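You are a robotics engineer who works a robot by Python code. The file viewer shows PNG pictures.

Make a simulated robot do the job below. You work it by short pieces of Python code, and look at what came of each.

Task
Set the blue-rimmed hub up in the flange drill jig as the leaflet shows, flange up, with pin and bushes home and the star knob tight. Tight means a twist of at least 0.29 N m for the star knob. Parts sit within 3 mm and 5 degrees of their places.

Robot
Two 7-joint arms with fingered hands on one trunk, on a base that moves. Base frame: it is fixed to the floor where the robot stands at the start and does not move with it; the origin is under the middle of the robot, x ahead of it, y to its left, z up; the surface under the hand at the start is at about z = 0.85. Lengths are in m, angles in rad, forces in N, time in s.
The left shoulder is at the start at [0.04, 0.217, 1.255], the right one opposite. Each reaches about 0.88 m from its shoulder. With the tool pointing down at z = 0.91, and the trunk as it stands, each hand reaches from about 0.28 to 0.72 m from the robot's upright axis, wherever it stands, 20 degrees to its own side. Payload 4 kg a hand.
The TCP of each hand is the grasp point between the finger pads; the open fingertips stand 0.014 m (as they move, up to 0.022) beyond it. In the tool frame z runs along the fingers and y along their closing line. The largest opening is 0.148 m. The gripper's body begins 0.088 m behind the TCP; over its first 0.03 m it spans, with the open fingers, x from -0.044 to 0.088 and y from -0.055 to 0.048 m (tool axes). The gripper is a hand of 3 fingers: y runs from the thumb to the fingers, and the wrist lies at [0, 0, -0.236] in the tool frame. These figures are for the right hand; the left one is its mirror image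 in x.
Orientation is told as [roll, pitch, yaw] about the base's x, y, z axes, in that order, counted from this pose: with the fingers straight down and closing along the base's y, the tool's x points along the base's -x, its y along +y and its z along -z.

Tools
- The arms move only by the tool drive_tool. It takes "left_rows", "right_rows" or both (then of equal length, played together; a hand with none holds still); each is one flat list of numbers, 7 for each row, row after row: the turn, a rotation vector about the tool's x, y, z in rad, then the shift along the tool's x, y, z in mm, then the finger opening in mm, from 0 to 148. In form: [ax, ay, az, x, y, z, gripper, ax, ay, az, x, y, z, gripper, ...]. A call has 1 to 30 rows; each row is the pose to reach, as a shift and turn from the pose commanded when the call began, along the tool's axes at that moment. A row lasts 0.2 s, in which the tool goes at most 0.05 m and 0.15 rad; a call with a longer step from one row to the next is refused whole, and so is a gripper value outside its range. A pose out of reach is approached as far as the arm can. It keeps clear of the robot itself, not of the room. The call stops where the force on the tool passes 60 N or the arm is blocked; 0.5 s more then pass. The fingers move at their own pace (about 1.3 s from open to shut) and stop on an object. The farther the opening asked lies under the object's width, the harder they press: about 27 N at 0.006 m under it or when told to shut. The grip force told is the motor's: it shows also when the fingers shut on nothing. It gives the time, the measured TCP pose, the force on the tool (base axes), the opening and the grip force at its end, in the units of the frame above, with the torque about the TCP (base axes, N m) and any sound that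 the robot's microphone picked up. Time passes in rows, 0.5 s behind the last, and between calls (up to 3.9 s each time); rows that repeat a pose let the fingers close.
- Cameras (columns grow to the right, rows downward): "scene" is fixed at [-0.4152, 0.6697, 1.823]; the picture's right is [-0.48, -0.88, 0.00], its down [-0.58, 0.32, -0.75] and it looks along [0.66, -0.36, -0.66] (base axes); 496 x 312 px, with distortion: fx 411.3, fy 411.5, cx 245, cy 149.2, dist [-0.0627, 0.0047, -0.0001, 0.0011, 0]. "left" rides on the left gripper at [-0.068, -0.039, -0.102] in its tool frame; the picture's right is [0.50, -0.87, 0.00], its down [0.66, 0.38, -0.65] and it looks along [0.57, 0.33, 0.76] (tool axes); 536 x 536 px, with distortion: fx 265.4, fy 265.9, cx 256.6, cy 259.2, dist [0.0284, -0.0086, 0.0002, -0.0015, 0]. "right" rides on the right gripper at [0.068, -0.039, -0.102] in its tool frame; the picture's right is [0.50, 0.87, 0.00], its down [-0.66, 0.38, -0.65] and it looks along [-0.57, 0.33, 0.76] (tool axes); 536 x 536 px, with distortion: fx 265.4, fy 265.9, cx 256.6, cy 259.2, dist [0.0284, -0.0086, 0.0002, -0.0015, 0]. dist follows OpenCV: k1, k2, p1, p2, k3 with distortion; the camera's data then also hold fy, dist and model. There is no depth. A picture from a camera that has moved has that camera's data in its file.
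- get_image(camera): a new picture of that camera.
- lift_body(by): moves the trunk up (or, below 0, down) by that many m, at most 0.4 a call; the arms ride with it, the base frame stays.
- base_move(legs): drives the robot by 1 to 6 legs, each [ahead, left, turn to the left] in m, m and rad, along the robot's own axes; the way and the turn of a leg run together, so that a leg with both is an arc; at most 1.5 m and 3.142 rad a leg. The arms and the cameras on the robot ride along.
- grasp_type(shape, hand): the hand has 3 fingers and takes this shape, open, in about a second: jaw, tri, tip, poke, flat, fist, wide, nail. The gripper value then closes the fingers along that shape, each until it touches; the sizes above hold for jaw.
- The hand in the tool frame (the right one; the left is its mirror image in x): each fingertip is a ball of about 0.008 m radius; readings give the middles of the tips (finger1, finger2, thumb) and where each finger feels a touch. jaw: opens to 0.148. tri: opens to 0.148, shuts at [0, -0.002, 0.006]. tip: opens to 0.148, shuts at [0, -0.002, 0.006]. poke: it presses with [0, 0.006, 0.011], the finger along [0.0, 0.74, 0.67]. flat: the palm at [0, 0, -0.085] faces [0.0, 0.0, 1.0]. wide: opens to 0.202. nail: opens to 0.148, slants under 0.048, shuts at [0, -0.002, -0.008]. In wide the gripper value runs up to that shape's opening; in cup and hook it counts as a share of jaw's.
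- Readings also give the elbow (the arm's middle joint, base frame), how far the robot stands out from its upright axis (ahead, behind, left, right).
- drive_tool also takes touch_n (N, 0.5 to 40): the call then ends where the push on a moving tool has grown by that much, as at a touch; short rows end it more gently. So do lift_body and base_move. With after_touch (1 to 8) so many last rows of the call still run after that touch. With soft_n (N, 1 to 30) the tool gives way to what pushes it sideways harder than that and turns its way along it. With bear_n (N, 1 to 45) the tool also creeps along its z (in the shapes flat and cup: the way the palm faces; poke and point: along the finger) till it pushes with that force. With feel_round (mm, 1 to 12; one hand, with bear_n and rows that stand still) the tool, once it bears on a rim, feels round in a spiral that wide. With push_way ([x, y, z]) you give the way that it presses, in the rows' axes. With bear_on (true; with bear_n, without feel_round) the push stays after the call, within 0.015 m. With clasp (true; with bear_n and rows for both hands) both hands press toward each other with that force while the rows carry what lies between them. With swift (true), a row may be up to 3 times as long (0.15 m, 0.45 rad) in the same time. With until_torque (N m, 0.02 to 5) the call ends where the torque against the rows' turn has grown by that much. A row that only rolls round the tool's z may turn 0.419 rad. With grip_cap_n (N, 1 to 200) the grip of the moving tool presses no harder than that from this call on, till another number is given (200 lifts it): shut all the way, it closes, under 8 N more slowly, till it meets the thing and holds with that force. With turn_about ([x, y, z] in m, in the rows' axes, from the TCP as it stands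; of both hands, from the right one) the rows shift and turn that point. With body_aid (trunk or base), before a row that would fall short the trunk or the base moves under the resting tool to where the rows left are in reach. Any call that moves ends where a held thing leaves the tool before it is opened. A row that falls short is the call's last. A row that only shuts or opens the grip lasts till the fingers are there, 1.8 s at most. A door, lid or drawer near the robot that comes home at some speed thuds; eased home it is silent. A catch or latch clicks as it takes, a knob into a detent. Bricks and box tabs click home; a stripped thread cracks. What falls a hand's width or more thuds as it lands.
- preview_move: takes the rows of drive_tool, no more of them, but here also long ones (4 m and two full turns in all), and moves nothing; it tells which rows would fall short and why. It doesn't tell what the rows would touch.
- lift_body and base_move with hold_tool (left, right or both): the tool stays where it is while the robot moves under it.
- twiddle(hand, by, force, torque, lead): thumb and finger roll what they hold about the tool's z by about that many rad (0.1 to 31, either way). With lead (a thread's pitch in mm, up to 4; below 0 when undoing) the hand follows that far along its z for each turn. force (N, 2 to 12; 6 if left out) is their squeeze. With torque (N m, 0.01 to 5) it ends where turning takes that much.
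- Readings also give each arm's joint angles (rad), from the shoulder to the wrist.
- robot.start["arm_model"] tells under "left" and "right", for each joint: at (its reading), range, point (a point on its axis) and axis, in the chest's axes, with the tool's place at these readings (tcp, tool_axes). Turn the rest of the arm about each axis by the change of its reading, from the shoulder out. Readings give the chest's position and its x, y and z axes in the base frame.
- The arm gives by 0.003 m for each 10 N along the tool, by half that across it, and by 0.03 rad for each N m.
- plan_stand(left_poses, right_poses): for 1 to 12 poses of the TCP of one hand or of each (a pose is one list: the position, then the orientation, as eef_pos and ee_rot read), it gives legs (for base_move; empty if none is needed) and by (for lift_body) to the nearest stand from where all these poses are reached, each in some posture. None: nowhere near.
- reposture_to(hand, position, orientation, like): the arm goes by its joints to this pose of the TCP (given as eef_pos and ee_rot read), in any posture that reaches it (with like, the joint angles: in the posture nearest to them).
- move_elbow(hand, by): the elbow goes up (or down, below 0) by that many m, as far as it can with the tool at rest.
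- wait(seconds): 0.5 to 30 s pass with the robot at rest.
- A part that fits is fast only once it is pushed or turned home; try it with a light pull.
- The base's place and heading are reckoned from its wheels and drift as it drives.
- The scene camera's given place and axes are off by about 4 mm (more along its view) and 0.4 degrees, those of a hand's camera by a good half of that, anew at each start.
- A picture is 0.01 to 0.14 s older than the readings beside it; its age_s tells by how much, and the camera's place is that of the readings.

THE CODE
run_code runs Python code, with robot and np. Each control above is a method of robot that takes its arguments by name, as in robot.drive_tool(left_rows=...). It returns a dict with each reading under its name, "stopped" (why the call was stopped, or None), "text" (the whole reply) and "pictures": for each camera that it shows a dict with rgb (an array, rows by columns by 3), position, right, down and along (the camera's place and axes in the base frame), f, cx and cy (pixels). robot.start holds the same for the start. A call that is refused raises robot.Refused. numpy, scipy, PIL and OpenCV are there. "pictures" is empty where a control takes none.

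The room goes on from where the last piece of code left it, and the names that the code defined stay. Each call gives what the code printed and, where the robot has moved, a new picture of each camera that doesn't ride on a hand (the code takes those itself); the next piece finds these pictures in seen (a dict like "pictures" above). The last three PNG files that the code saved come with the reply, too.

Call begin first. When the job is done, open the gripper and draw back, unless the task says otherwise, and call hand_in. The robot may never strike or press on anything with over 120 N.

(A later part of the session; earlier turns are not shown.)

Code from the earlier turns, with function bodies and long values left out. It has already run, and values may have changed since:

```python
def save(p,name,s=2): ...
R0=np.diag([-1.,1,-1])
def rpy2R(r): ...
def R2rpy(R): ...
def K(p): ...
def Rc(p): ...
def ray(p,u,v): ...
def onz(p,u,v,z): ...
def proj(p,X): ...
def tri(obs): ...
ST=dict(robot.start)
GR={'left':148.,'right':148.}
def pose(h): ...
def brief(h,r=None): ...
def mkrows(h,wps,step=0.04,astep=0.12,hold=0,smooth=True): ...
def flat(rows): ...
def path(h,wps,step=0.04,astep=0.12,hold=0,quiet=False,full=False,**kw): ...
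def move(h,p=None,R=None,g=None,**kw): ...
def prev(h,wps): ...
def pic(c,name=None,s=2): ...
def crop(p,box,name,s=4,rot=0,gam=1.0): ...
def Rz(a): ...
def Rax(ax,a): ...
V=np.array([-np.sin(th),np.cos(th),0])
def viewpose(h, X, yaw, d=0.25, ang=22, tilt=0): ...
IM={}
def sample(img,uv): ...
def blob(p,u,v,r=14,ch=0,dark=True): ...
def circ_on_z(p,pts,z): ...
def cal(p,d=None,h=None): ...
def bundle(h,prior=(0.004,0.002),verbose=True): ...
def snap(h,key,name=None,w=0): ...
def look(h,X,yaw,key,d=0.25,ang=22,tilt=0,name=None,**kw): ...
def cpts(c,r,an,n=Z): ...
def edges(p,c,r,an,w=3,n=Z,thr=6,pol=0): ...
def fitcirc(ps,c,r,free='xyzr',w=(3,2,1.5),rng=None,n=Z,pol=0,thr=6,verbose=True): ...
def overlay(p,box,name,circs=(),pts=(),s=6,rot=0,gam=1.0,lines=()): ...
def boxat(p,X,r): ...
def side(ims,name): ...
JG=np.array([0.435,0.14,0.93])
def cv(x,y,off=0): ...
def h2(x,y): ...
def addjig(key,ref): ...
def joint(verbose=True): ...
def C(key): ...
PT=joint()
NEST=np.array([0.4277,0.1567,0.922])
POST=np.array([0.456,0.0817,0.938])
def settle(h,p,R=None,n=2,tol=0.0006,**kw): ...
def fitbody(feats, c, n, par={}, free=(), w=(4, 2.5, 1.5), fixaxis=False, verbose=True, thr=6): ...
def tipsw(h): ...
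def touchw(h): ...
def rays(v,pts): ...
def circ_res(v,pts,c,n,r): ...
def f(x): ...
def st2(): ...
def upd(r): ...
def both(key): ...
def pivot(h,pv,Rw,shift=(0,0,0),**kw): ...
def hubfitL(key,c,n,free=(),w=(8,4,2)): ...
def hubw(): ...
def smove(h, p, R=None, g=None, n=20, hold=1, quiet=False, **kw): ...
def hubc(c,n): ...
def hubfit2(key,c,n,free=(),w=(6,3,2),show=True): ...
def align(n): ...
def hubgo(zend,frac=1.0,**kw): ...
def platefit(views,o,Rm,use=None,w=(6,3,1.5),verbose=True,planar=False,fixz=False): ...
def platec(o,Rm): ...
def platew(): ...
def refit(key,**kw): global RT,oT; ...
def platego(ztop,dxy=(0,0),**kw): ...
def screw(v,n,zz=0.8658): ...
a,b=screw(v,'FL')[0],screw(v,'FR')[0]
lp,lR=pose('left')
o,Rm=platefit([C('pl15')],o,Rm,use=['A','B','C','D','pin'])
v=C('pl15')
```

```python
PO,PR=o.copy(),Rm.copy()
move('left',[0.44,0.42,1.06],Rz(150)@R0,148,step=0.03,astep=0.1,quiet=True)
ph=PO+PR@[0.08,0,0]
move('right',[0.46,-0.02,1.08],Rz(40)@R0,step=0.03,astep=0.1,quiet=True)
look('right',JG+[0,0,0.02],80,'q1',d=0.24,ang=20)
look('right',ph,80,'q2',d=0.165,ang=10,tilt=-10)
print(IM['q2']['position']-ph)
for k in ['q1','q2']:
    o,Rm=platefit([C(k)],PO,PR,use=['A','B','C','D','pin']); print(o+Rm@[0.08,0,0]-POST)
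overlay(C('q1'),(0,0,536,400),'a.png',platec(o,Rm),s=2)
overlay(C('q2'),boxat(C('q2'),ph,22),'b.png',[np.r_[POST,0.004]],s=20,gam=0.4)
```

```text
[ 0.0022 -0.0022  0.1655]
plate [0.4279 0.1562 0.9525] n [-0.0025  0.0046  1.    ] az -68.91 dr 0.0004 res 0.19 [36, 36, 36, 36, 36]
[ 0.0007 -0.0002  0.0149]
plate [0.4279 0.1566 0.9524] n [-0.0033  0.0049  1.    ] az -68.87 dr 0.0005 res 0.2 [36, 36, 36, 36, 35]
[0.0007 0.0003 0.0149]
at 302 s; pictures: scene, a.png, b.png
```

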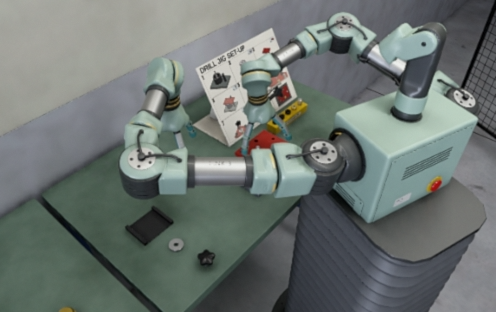

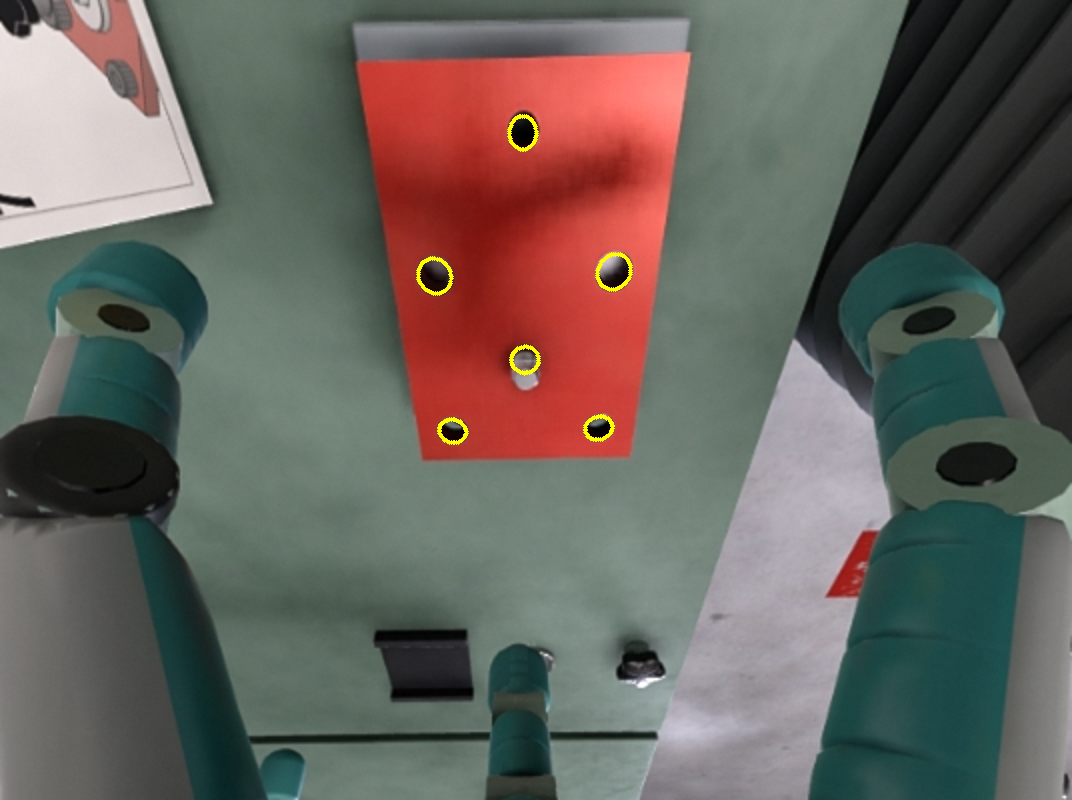

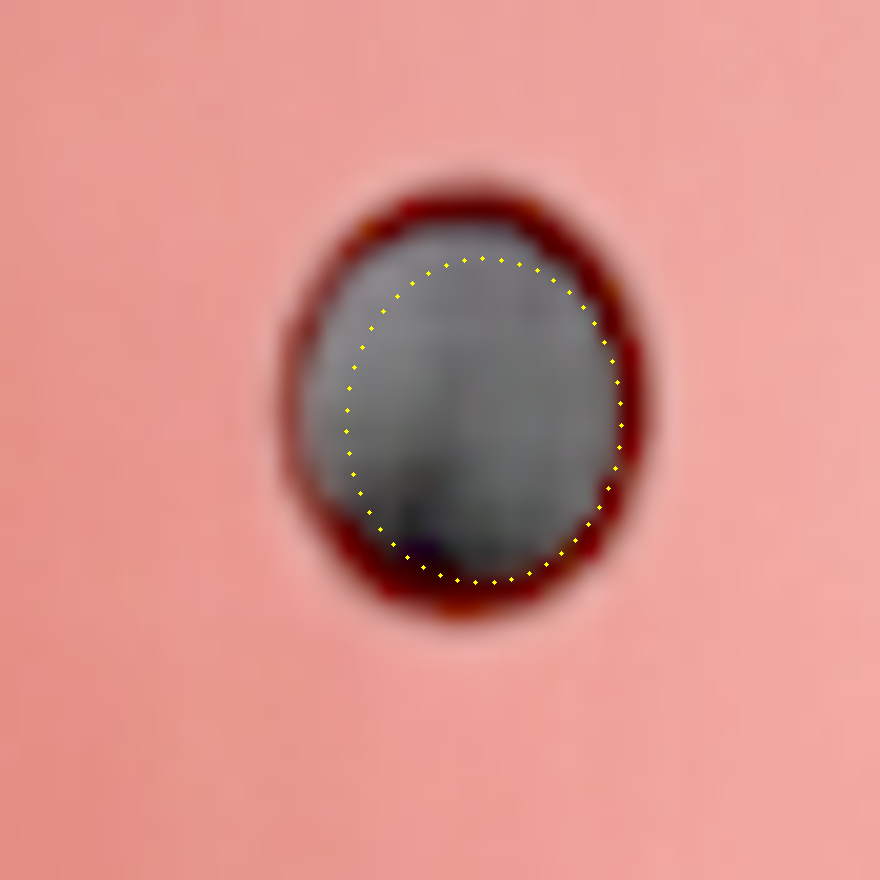

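```python
PO,PR=np.array([0.4279,0.1565,0.9526]),Rz(-68.92)
move('right',[0.50,-0.02,1.06],Rz(40)@R0,step=0.03,astep=0.1,quiet=True)
RK=np.array([0.630,-0.097,0.89])
look('right',RK,-9,'r2',d=0.21,ang=25)
look('right',RK-0.03*V,50,'r3',d=0.21,ang=22)
look('right',RK+0.02*V,-45,'r4',d=0.21,ang=25); print(ST['right_joint angles'])
for k,nm in zip(['r2','r3','r4'],'abc'): crop(IM[k],(110,60,420,330),nm+'.png',4,0,gam=0.7)
```

```text
[1.695, 0.274, -1.78, 1.271, -1.936, 1.731, 2.8]
at 316 s; pictures: scene, a.png, b.png, c.png
```

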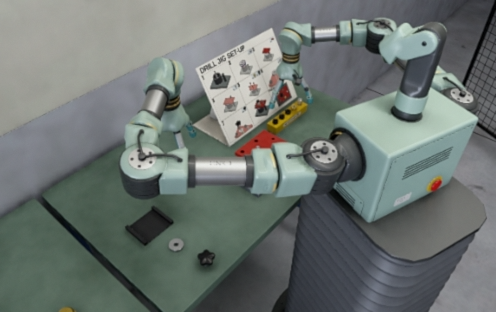

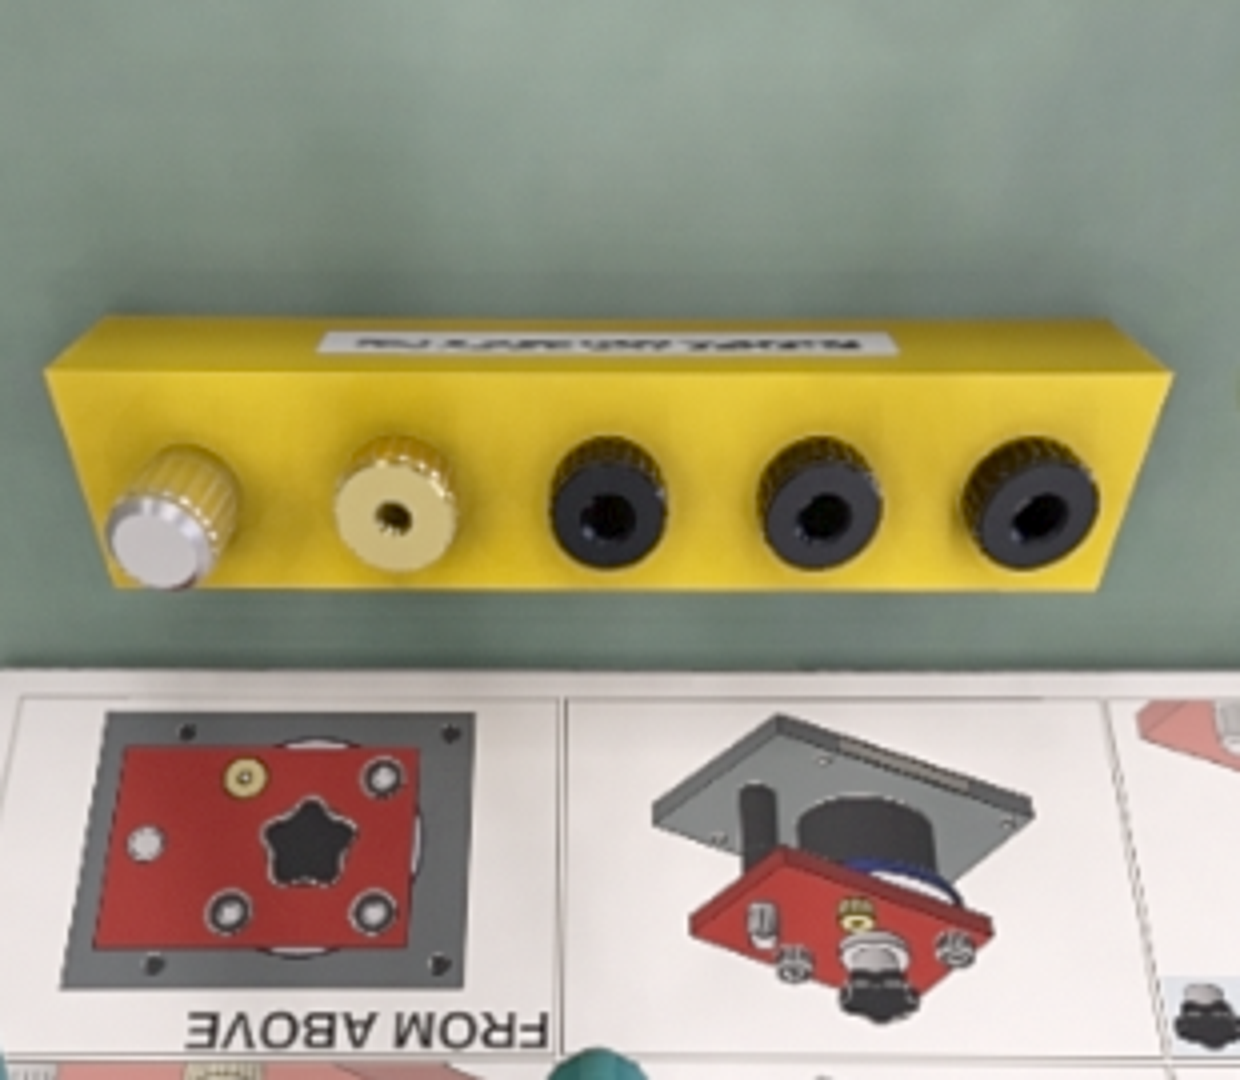

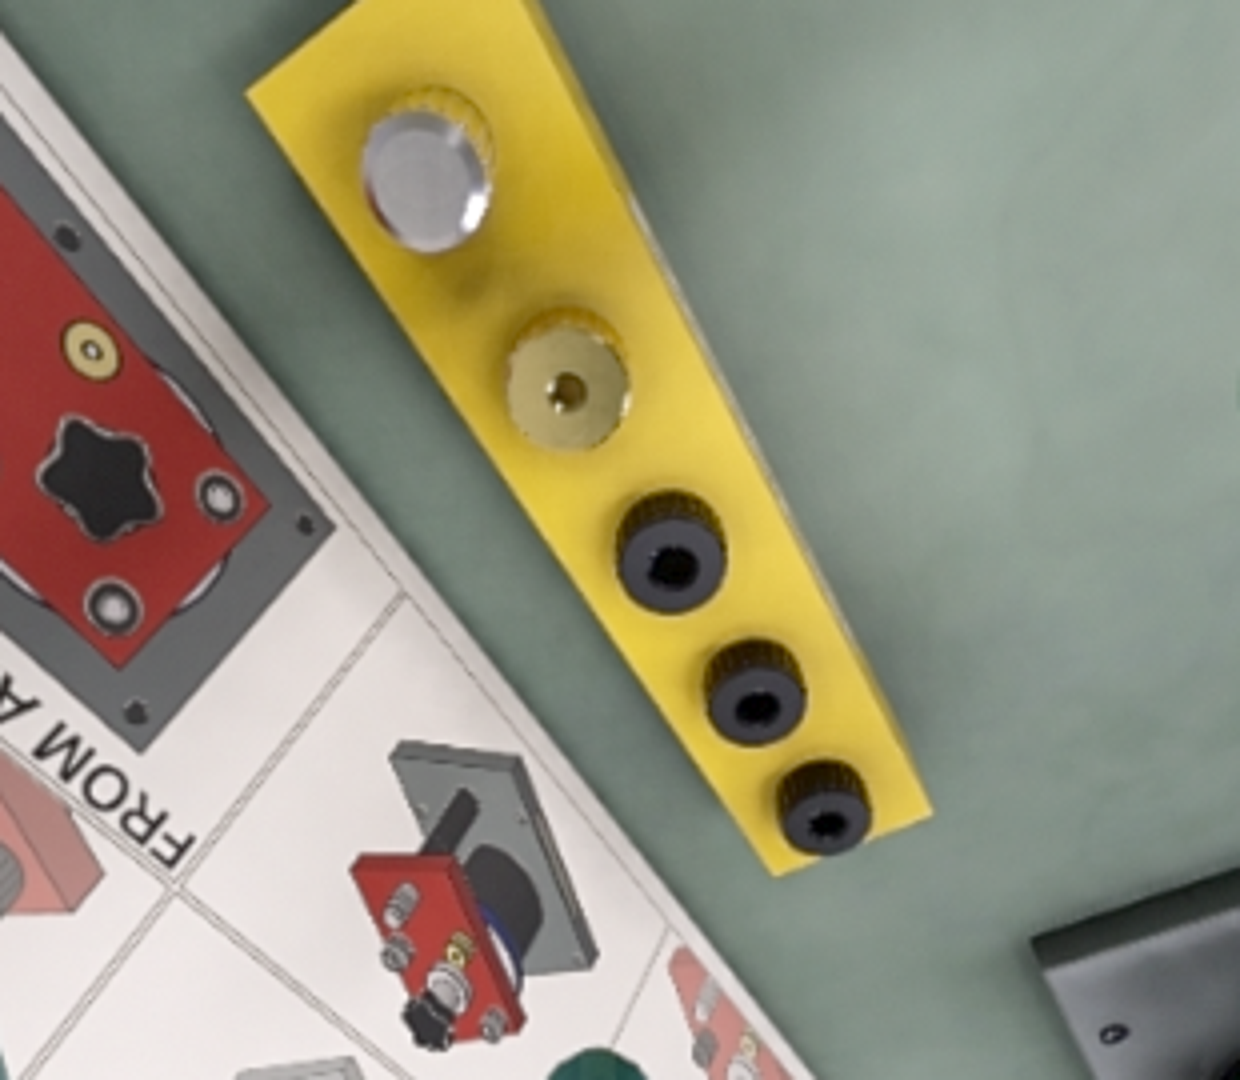

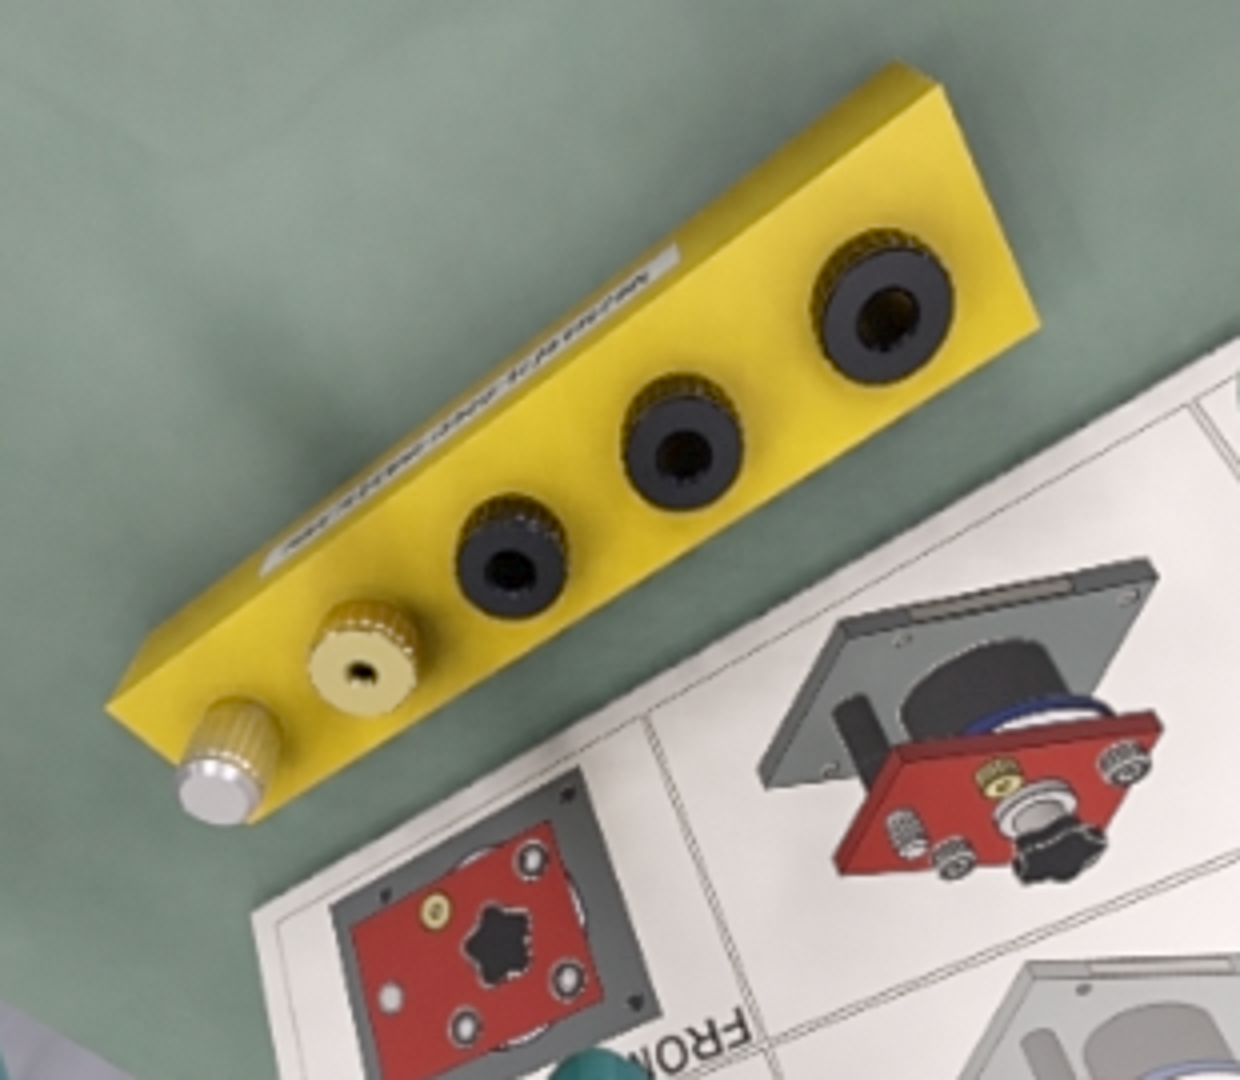

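```python
def c4(x,y): return (110+x/4-.5,60+y/4-.5)
raw={'r2':dict(pin=(154,547),g=(394,516),b1=(607,516),b2=(823,517),b3=(1038,517),k1=(45,371),k2=(1173,373),k3=(1099,591)),
'r3':dict(pin=(424,186),g=(567,392),b1=(674,566),b2=(757,707),b3=(826,823),k2=(934,813),k3=(776,877)),
'r4':dict(pin=(214,797),g=(361,672),b1=(511,570),b2=(683,455),b3=(886,317),k1=(105,707),k2=(943,85),k3=(1041,325))}
RKP={}
for n_ in raw['r2']:
    X,e=tri([(C(k),*c4(*raw[k][n_])) for k in raw if n_ in raw[k]]); RKP[n_]=X; print(n_,X,e)
rs=[C(k) for k in ['r2','r3','r4']]
cs=[]
for n_,r_ in [('pin',0.008),('g',0.011),('b1',0.011),('b2',0.011),('b3',0.011)]:
    cs.append(fitcirc(rs,RKP[n_],r_,free='xyr',rng=[(90,270)],w=(2.5,1.5)))
side([overlay(v,boxat(v,RKP['pin']*.5+RKP['g']*.5,55),None,cs,s=5) for v in rs],'a.png')
```

```text
pin [ 0.6595 -0.1717  0.9071] [0.0005, 0.0004, 0.0001]
g [ 0.6455 -0.1343  0.8939] [0.0006, 0.0003, 0.0004]
b1 [ 0.6311 -0.097   0.8937] [0.0004, 0.0002, 0.0003]
b2 [ 0.6171 -0.0596  0.8939] [0.0009, 0.0004, 0.0006]
b3 [ 0.603  -0.0223  0.8938] [0.0011, 0.0006, 0.0006]
k1 [ 0.6468 -0.1998  0.8815] [0.0001, 0.0001]
k2 [ 0.5747 -0.0094  0.8819] [0.001, 0.0006, 0.0008]
k3 [0.6153 0.0058 0.8827] [0.0012, 0.0007, 0.0006]
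circle [ 0.6595 -0.1707  0.9071  0.008 ] n [33, 41, 39] med res 0.28
circle [ 0.6455 -0.134   0.8939  0.0108] n [46, 44, 46] med res 0.3
circle [ 0.6315 -0.0971  0.8937  0.0111] n [44, 46, 46] med res 0.23
circle [ 0.6174 -0.0599  0.8939  0.011 ] n [31, 46, 46] med res 0.14
circle [ 0.6034 -0.0228  0.8938  0.011 ] n [21, 46, 46] med res 0.12
at 316 s; pictures: a.png
```

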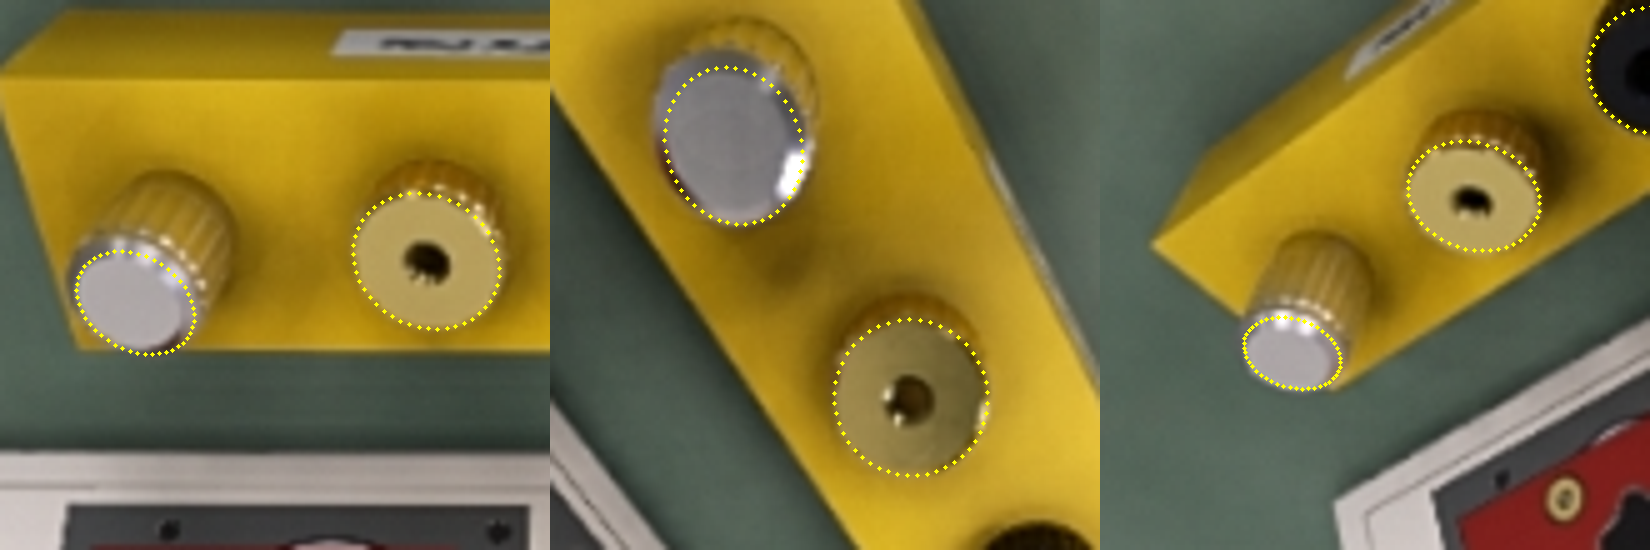

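```python
RKP['pin']=np.array([0.6595,-0.1714,0.907])
for n_,c_ in zip(['g','b1','b2','b3'],cs[1:]): RKP[n_]=(RKP[n_]+c_[:3])/2
RB=Rz(21)@R0
X=RKP['pin']
path('right',[([X[0],X[1],0.97],RB,40)],step=0.02,astep=0.1,hold=1)
move('right',[X[0],X[1],0.93],RB,step=0.01,hold=1,quiet=True)
settle('right',np.array([X[0],X[1],0.93]),RB)
r=move('right',[X[0],X[1],0.902],RB,step=0.005,touch_n=4,hold=1)
snap('right','p1',w=0.7); brief('right'); print(ST['right_fingertips'])
overlay(C('p1'),(100,100,420,400),'a.png',[np.r_[X,0.008],np.r_[X-[0,0,.025],0.009],cs[1]],list(tipsw('right'))+[pose('right')[0]+[0,0,0.005]],s=3.5)
```

```text
right t 319.1 pos [ 0.6593 -0.1719  0.9684] rot [ 0.    -0.002  0.366] F [-0.4, -0.4, 0.5] T [0.0, -0.01, 0.01] w 0.0399 gf 0.1 stop: None
right t 323.0 pos [ 0.6603 -0.1717  0.9296] rot [0.007 0.002 0.369] F [-0.3, 1.3, -0.3] T [-0.01, 0.0, -0.02] w 0.0401 gf 0.1 stop: None
right t 324.6 pos [ 0.6589 -0.1712  0.9012] rot [ 0.    -0.002  0.369] F [-0.5, 0.4, -0.4] T [0.03, -0.02, -0.03] w 0.0401 gf 0.0 stop: None
right t 325.3 pos [ 0.6588 -0.1711  0.9012] rot [ 0.    -0.002  0.369] F [-0.7, 0.4, -0.8] T [-0.02, 0.02, -0.01] w 0.0401 gf 0.1 stop: None
[[0.0236, 0.0145, 0.0067], [-0.0238, 0.0137, 0.0059], [0.0003, -0.0281, 0.0061]]
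at 325 s; pictures: scene, a.png
```

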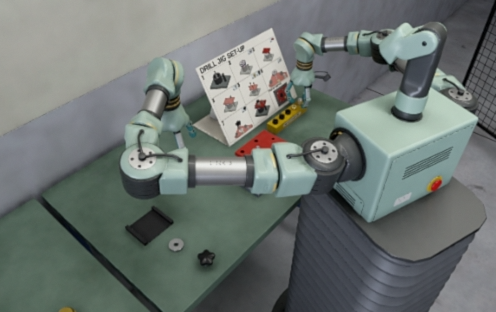

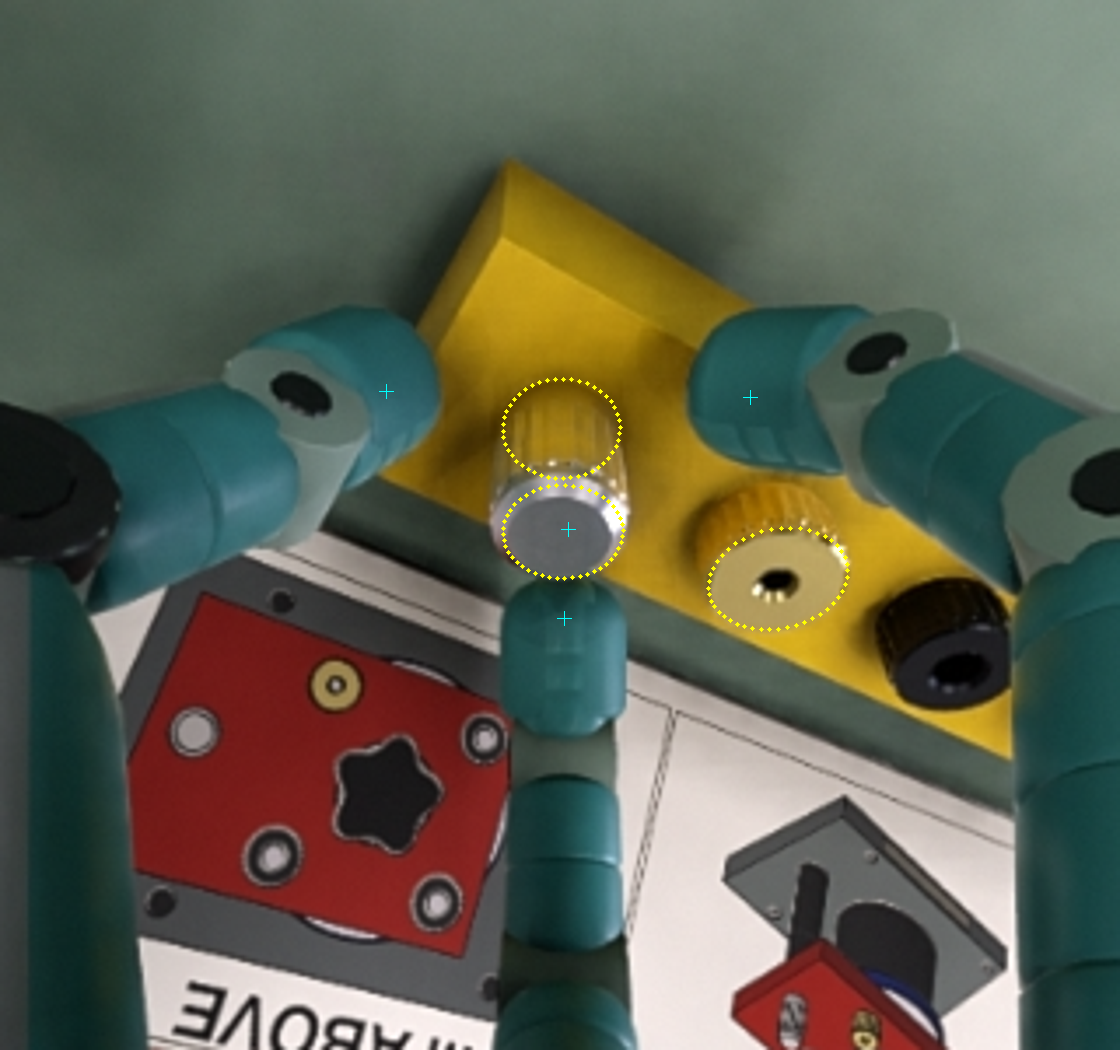

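```python
move('right',g=26,quiet=True,grip_cap_n=14)
r=move('right',g=0,hold=2,grip_cap_n=14); print(ST['right_fingertips'],ST.get('right_touch'),ST.get('right_mean force'))
snap('right','p2')
rp,rR=pose('right')
r=move('right',rp+[0,0,0.045],rR,step=0.004,hold=2,touch_n=8); print(ST['right_fingertips'],ST.get('right_touch'))
snap('right','p3',w=0.5)
side([overlay(C(k),(180,120,340,300),None,s=5) for k in ['p2','p3']],'a.png')
```

```text
right t 328.3 pos [ 0.6589 -0.1713  0.9008] rot [ 0.    -0.002  0.369] F [1.1, -0.2, -0.3] T [-0.03, -0.01, -0.01] w 0.015 gf 14.1 stop: None
[[0.0122, 0.007, 0.0044], [-0.0111, 0.0067, 0.0054], [0.0005, -0.0139, 0.0054]] [[0.0087, 0.004, 0.0047], [-0.008, 0.0037, 0.0054], [0.0004, -0.0089, 0.0055]] [0.25, -0.29, 0.2]
right t 331.3 pos [ 0.6585 -0.1701  0.9469] rot [ 0.    -0.004  0.369] F [-0.4, 0.5, -1.7] T [-0.02, -0.05, 0.0] w 0.015 gf 14.1 stop: None
[[0.0122, 0.007, 0.0044], [-0.0111, 0.0067, 0.0054], [0.0005, -0.0139, 0.0054]] [[0.0078, 0.0045, 0.005], [-0.0084, 0.0043, 0.0052], [-0.0002, -0.0086, 0.0042]]
at 332 s; pictures: scene, a.png
```

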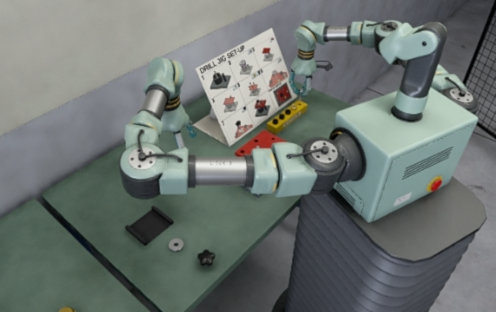

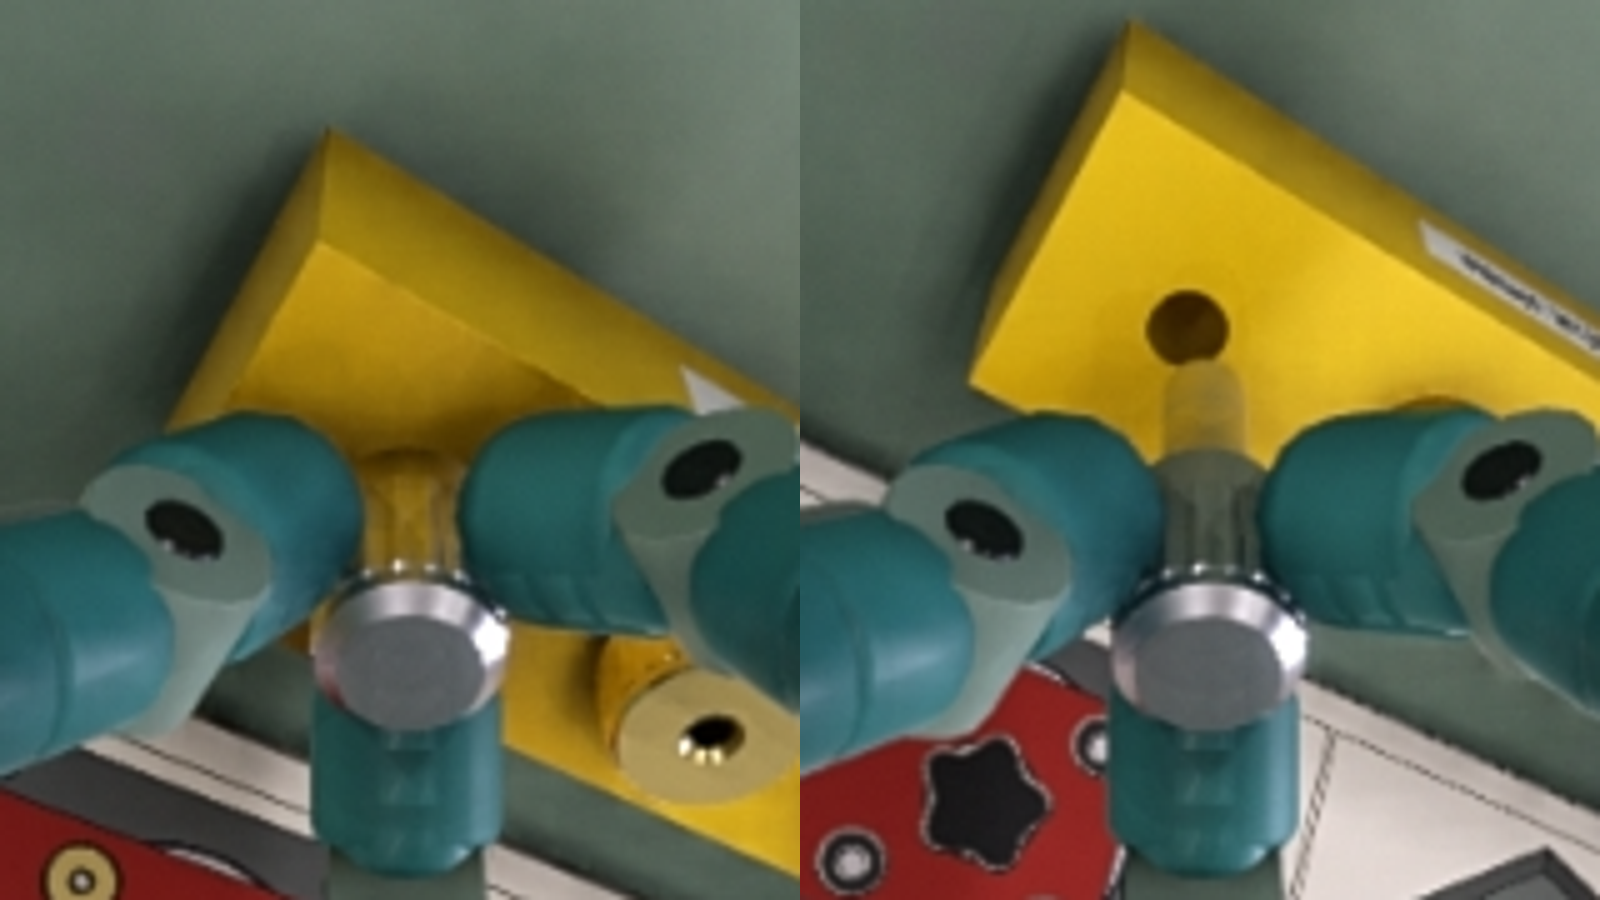

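```python
RB2=Rz(141)@R0
ph=PO+PR@[0.08,0,0]
path('right',[([0.63,-0.15,1.02],RB,None),([0.52,-0.02,1.05],Rz(90)@R0,None),([ph[0],ph[1],1.04],RB2,None)],step=0.025,astep=0.12,hold=1)
smove('right',[ph[0],ph[1],1.014],RB2,n=5,hold=1)
p,R=viewpose('left',ph+[0,0,0.01],115,d=0.285,ang=25,tilt=48); print(p)
move('left',p,R,80,step=0.025,astep=0.1,hold=1)
snap('right','p4r',w=1); snap('left','p4l'); brief('right')
def two(key,X,rr=45,rl=30,circs=(),pts=(),lines=(),name='a.png',gam=0.7):
    vr,vl=C(key+'r'),C(key+'l')
    side([overlay(vr,boxat(vr,X,rr),None,circs,pts,s=800/(2*rr),gam=gam,rot=180,lines=lines),overlay(vl,boxat(vl,X,rl),None,circs,pts,s=800/(2*rl),gam=gam,rot=180,lines=lines)],name)
rp,rR=pose('right')
two('p4',ph+[0,0,0.015],circs=[np.r_[ph,0.005],np.r_[rp+rR@[0,0,0.047],0.0047]],pts=[rp+rR@[0,0,0.047]])
save(IM['p4l'],'b.png')
```

```text
right t 337.1 pos [0.4563 0.0819 1.0396] rot [ 0.003 -0.003  2.46 ] F [1.6, -0.4, -1.2] T [0.04, 0.0, -0.01] w 0.015 gf 14.5 stop: None
right t 338.7 pos [0.4565 0.0798 1.0153] rot [-0.002  0.003  2.46 ] F [-0.2, -0.5, 0.0] T [-0.01, 0.01, 0.0] w 0.0151 gf 14.1 stop: None
[0.4695 0.2256 1.0359]
left t 342.4 pos [0.4713 0.2245 1.0351] rot [0.5   0.706 2.189] F [-0.2, -0.3, -0.4] T [0.02, -0.01, -0.01] w 0.079 gf 0.1 stop: None
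right t 343.4 pos [0.4566 0.0799 1.0153] rot [-0.002  0.003  2.46 ] F [0.2, -0.7, -1.2] T [0.0, -0.02, -0.01] w 0.0148 gf 13.8 stop: None
at 343 s; pictures: scene, a.png, b.png
```

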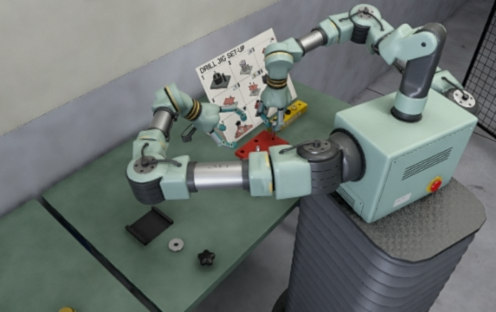

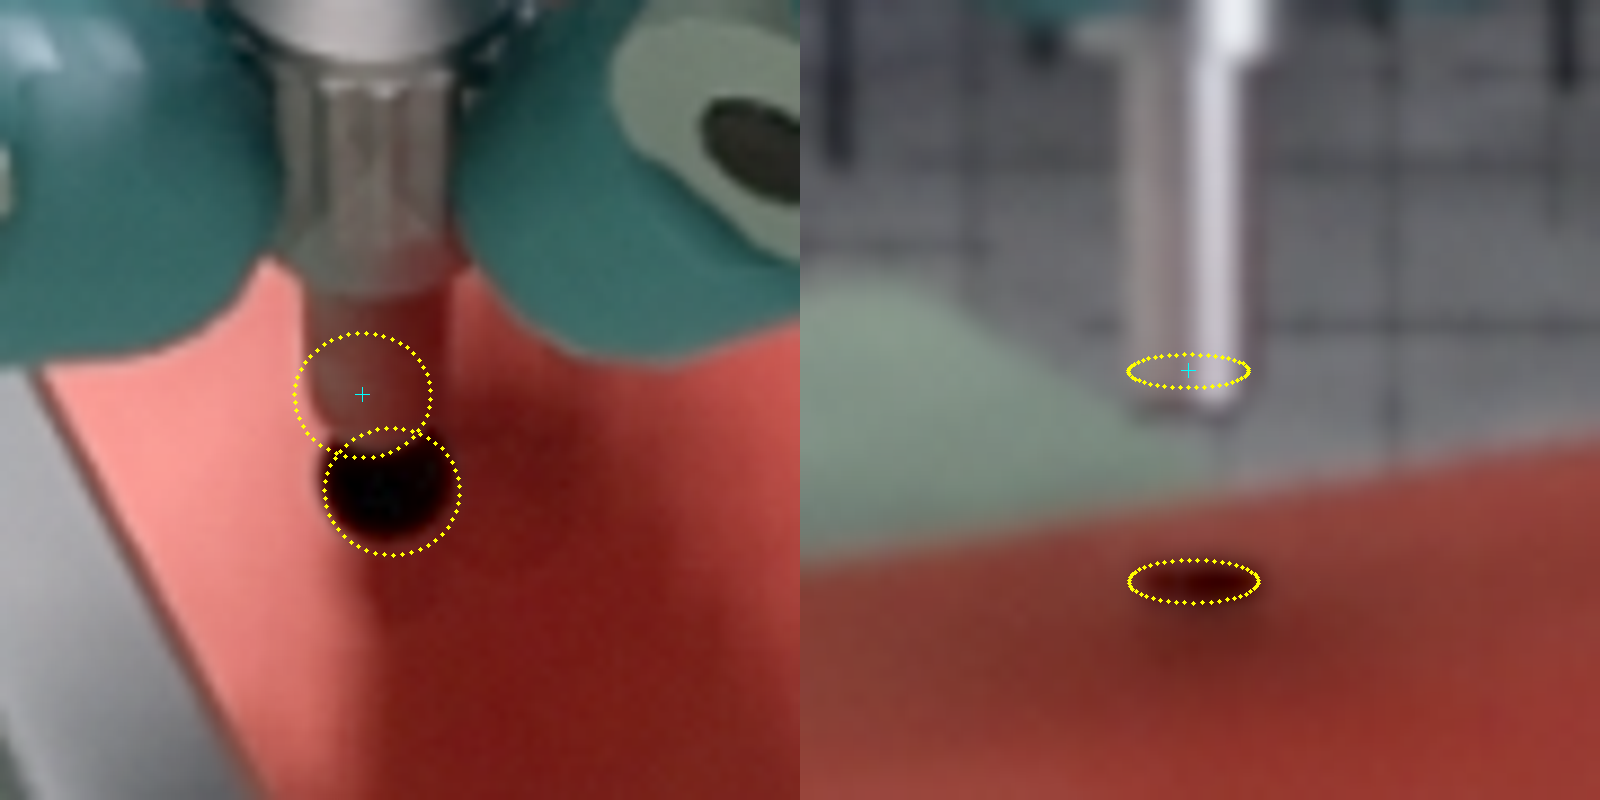

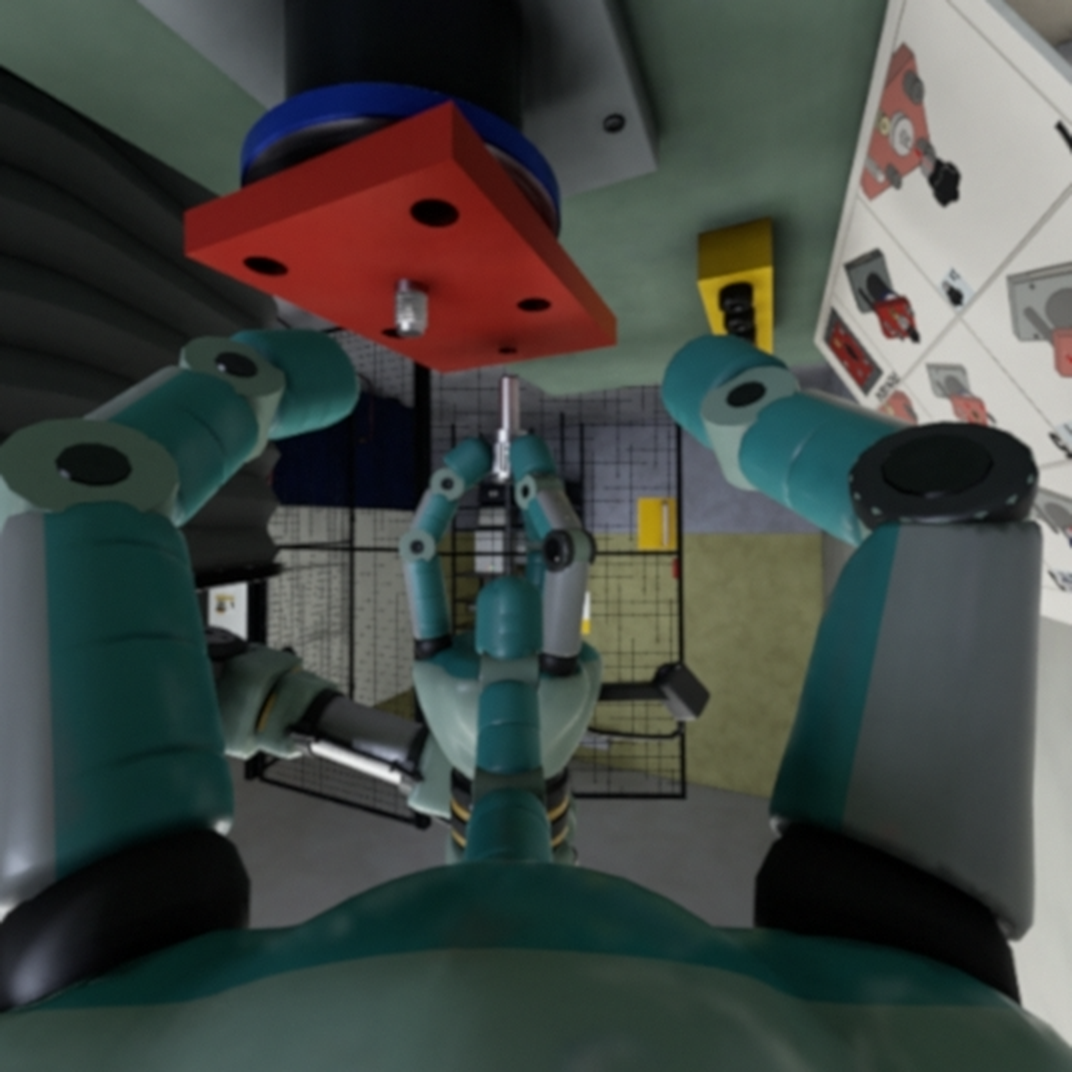

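```python
def rel(h,d,n=None,hold=2,rot=None,g=None,quiet=False,**kw):
    # shift the commanded pose by d (base axes), with no change of orientation unless rot (base axes rotvec) is given
    p,R=pose(h); d=np.array(d,float); n=n or max(1,int(np.ceil(np.linalg.norm(d)/0.003)))
    g=GR[h] if g is None else g; rv=np.zeros(3) if rot is None else R.T@np.array(rot,float)
    rows=[list(rv*i/n)+list(R.T@d*1000*i/n)+[g] for i in range(1,n+1)]; rows+=[rows[-1]]*hold
    r=upd(robot.drive_tool(**{h+'_rows':flat(rows)},**kw)); GR[h]=g
    if not quiet: brief(h); print('   meanF',ST.get(h+'_mean force'))
    return r
rel('right',[0,0.0006,-0.009])
snap('right','p5r',w=0.7); snap('left','p5l'); brief('right')
rp,rR=pose('right')
two('p5',ph+[0,0,0.010],rr=35,rl=22,pts=[rp+rR@[0,0,0.049],ph])
```

```text
right t 344.7 pos [0.4579 0.0816 1.0051] rot [-0.002  0.003  2.46 ] F [-0.1, 0.4, -1.6] T [0.0, 0.0, 0.04] w 0.0148 gf 14.4 stop: None
   meanF [0.45, -0.05, -0.39]
right t 345.4 pos [0.4578 0.0816 1.0052] rot [-0.002  0.003  2.46 ] F [0.1, -0.3, -1.5] T [-0.02, -0.01, 0.0] w 0.0148 gf 13.4 stop: None
at 345 s; pictures: scene, a.png
```

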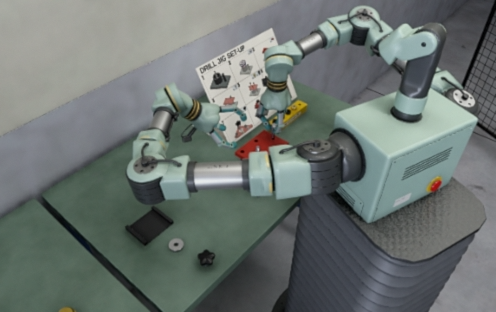

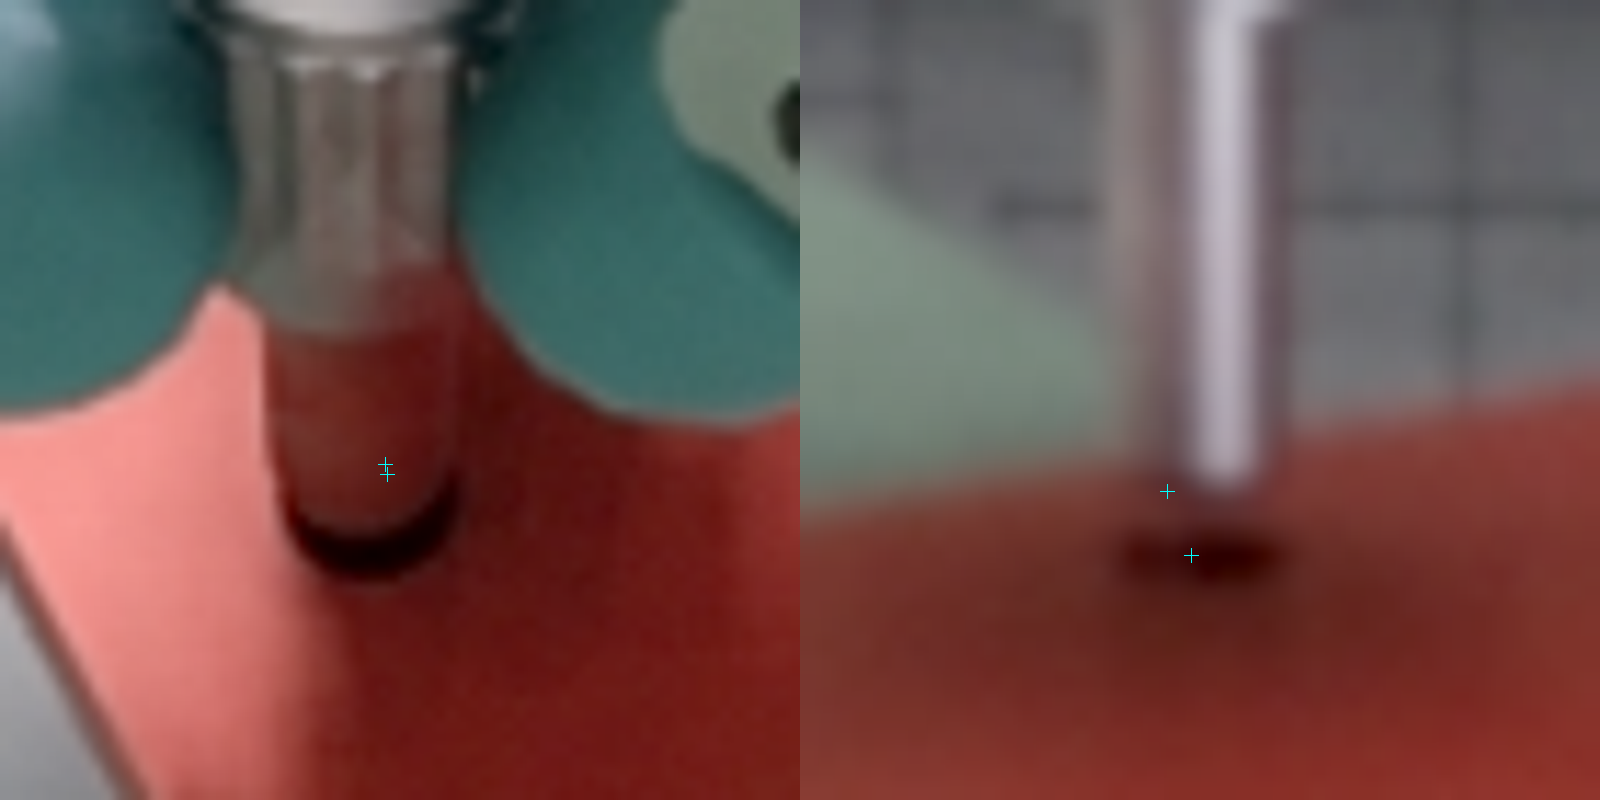

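```python
rel('right',[0,0.0004,0],hold=1,quiet=True)
r=rel('right',[0,0,-0.012],n=12,touch_n=5)
snap('right','p6r',w=0.5); snap('left','p6l'); print(ST.get('right_mean force'),ST['right_fingertips'])
two('p6',ph+[0,0,0.010],rr=50,rl=35,pts=[ph])
```

```text
right t 348.9 pos [0.4563 0.0828 0.9932] rot [-0.002  0.003  2.46 ] F [0.6, -1.1, -0.5] T [-0.02, -0.02, -0.01] w 0.0145 gf 13.8 stop: None
   meanF [0.08, -0.52, -0.18]
[-0.19, -0.34, -0.32] [[0.0122, 0.007, 0.0044], [-0.0118, 0.0071, 0.0048], [0.0005, -0.0139, 0.0054]]
at 349 s; pictures: scene, a.png
```

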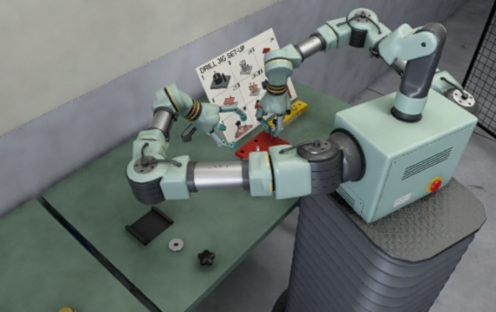

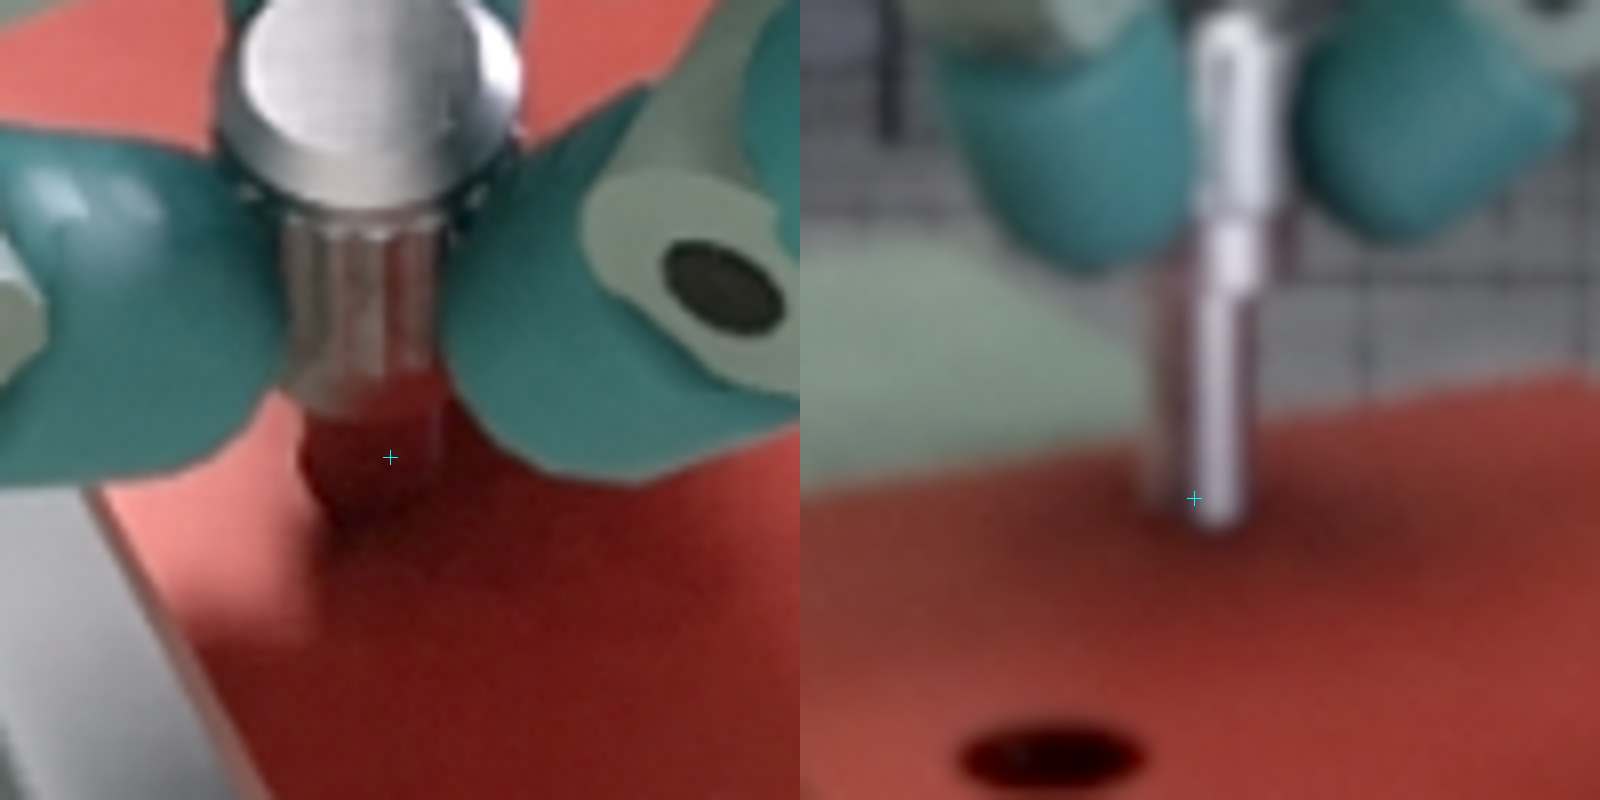

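```python
r=rel('right',[0,0,-0.026],n=26,touch_n=6)
snap('right','p7r',w=0.5); snap('left','p7l'); print(ST.get('right_mean force'),ST['right_fingertips'])
two('p7',ph+[0,0,0.010],rr=50,rl=35,pts=[ph])
```

```text
right t 355.1 pos [0.457  0.0825 0.972 ] rot [-0.002  0.001  2.46 ] F [-1.6, -1.6, 2.2] T [0.0, 0.05, -0.01] w 0.0152 gf 14.1 stop: stopped in row 26 (right hand): the force on the tool changed by as much as was asked; the commanded pose now lies on the row's line, as far along as the tool got
   meanF None
[-1.25, -0.54, 1.84] [[0.0122, 0.007, 0.0044], [-0.013, 0.0071, 0.0049], [0.0005, -0.0139, 0.0054]]
at 356 s; pictures: scene, a.png
```

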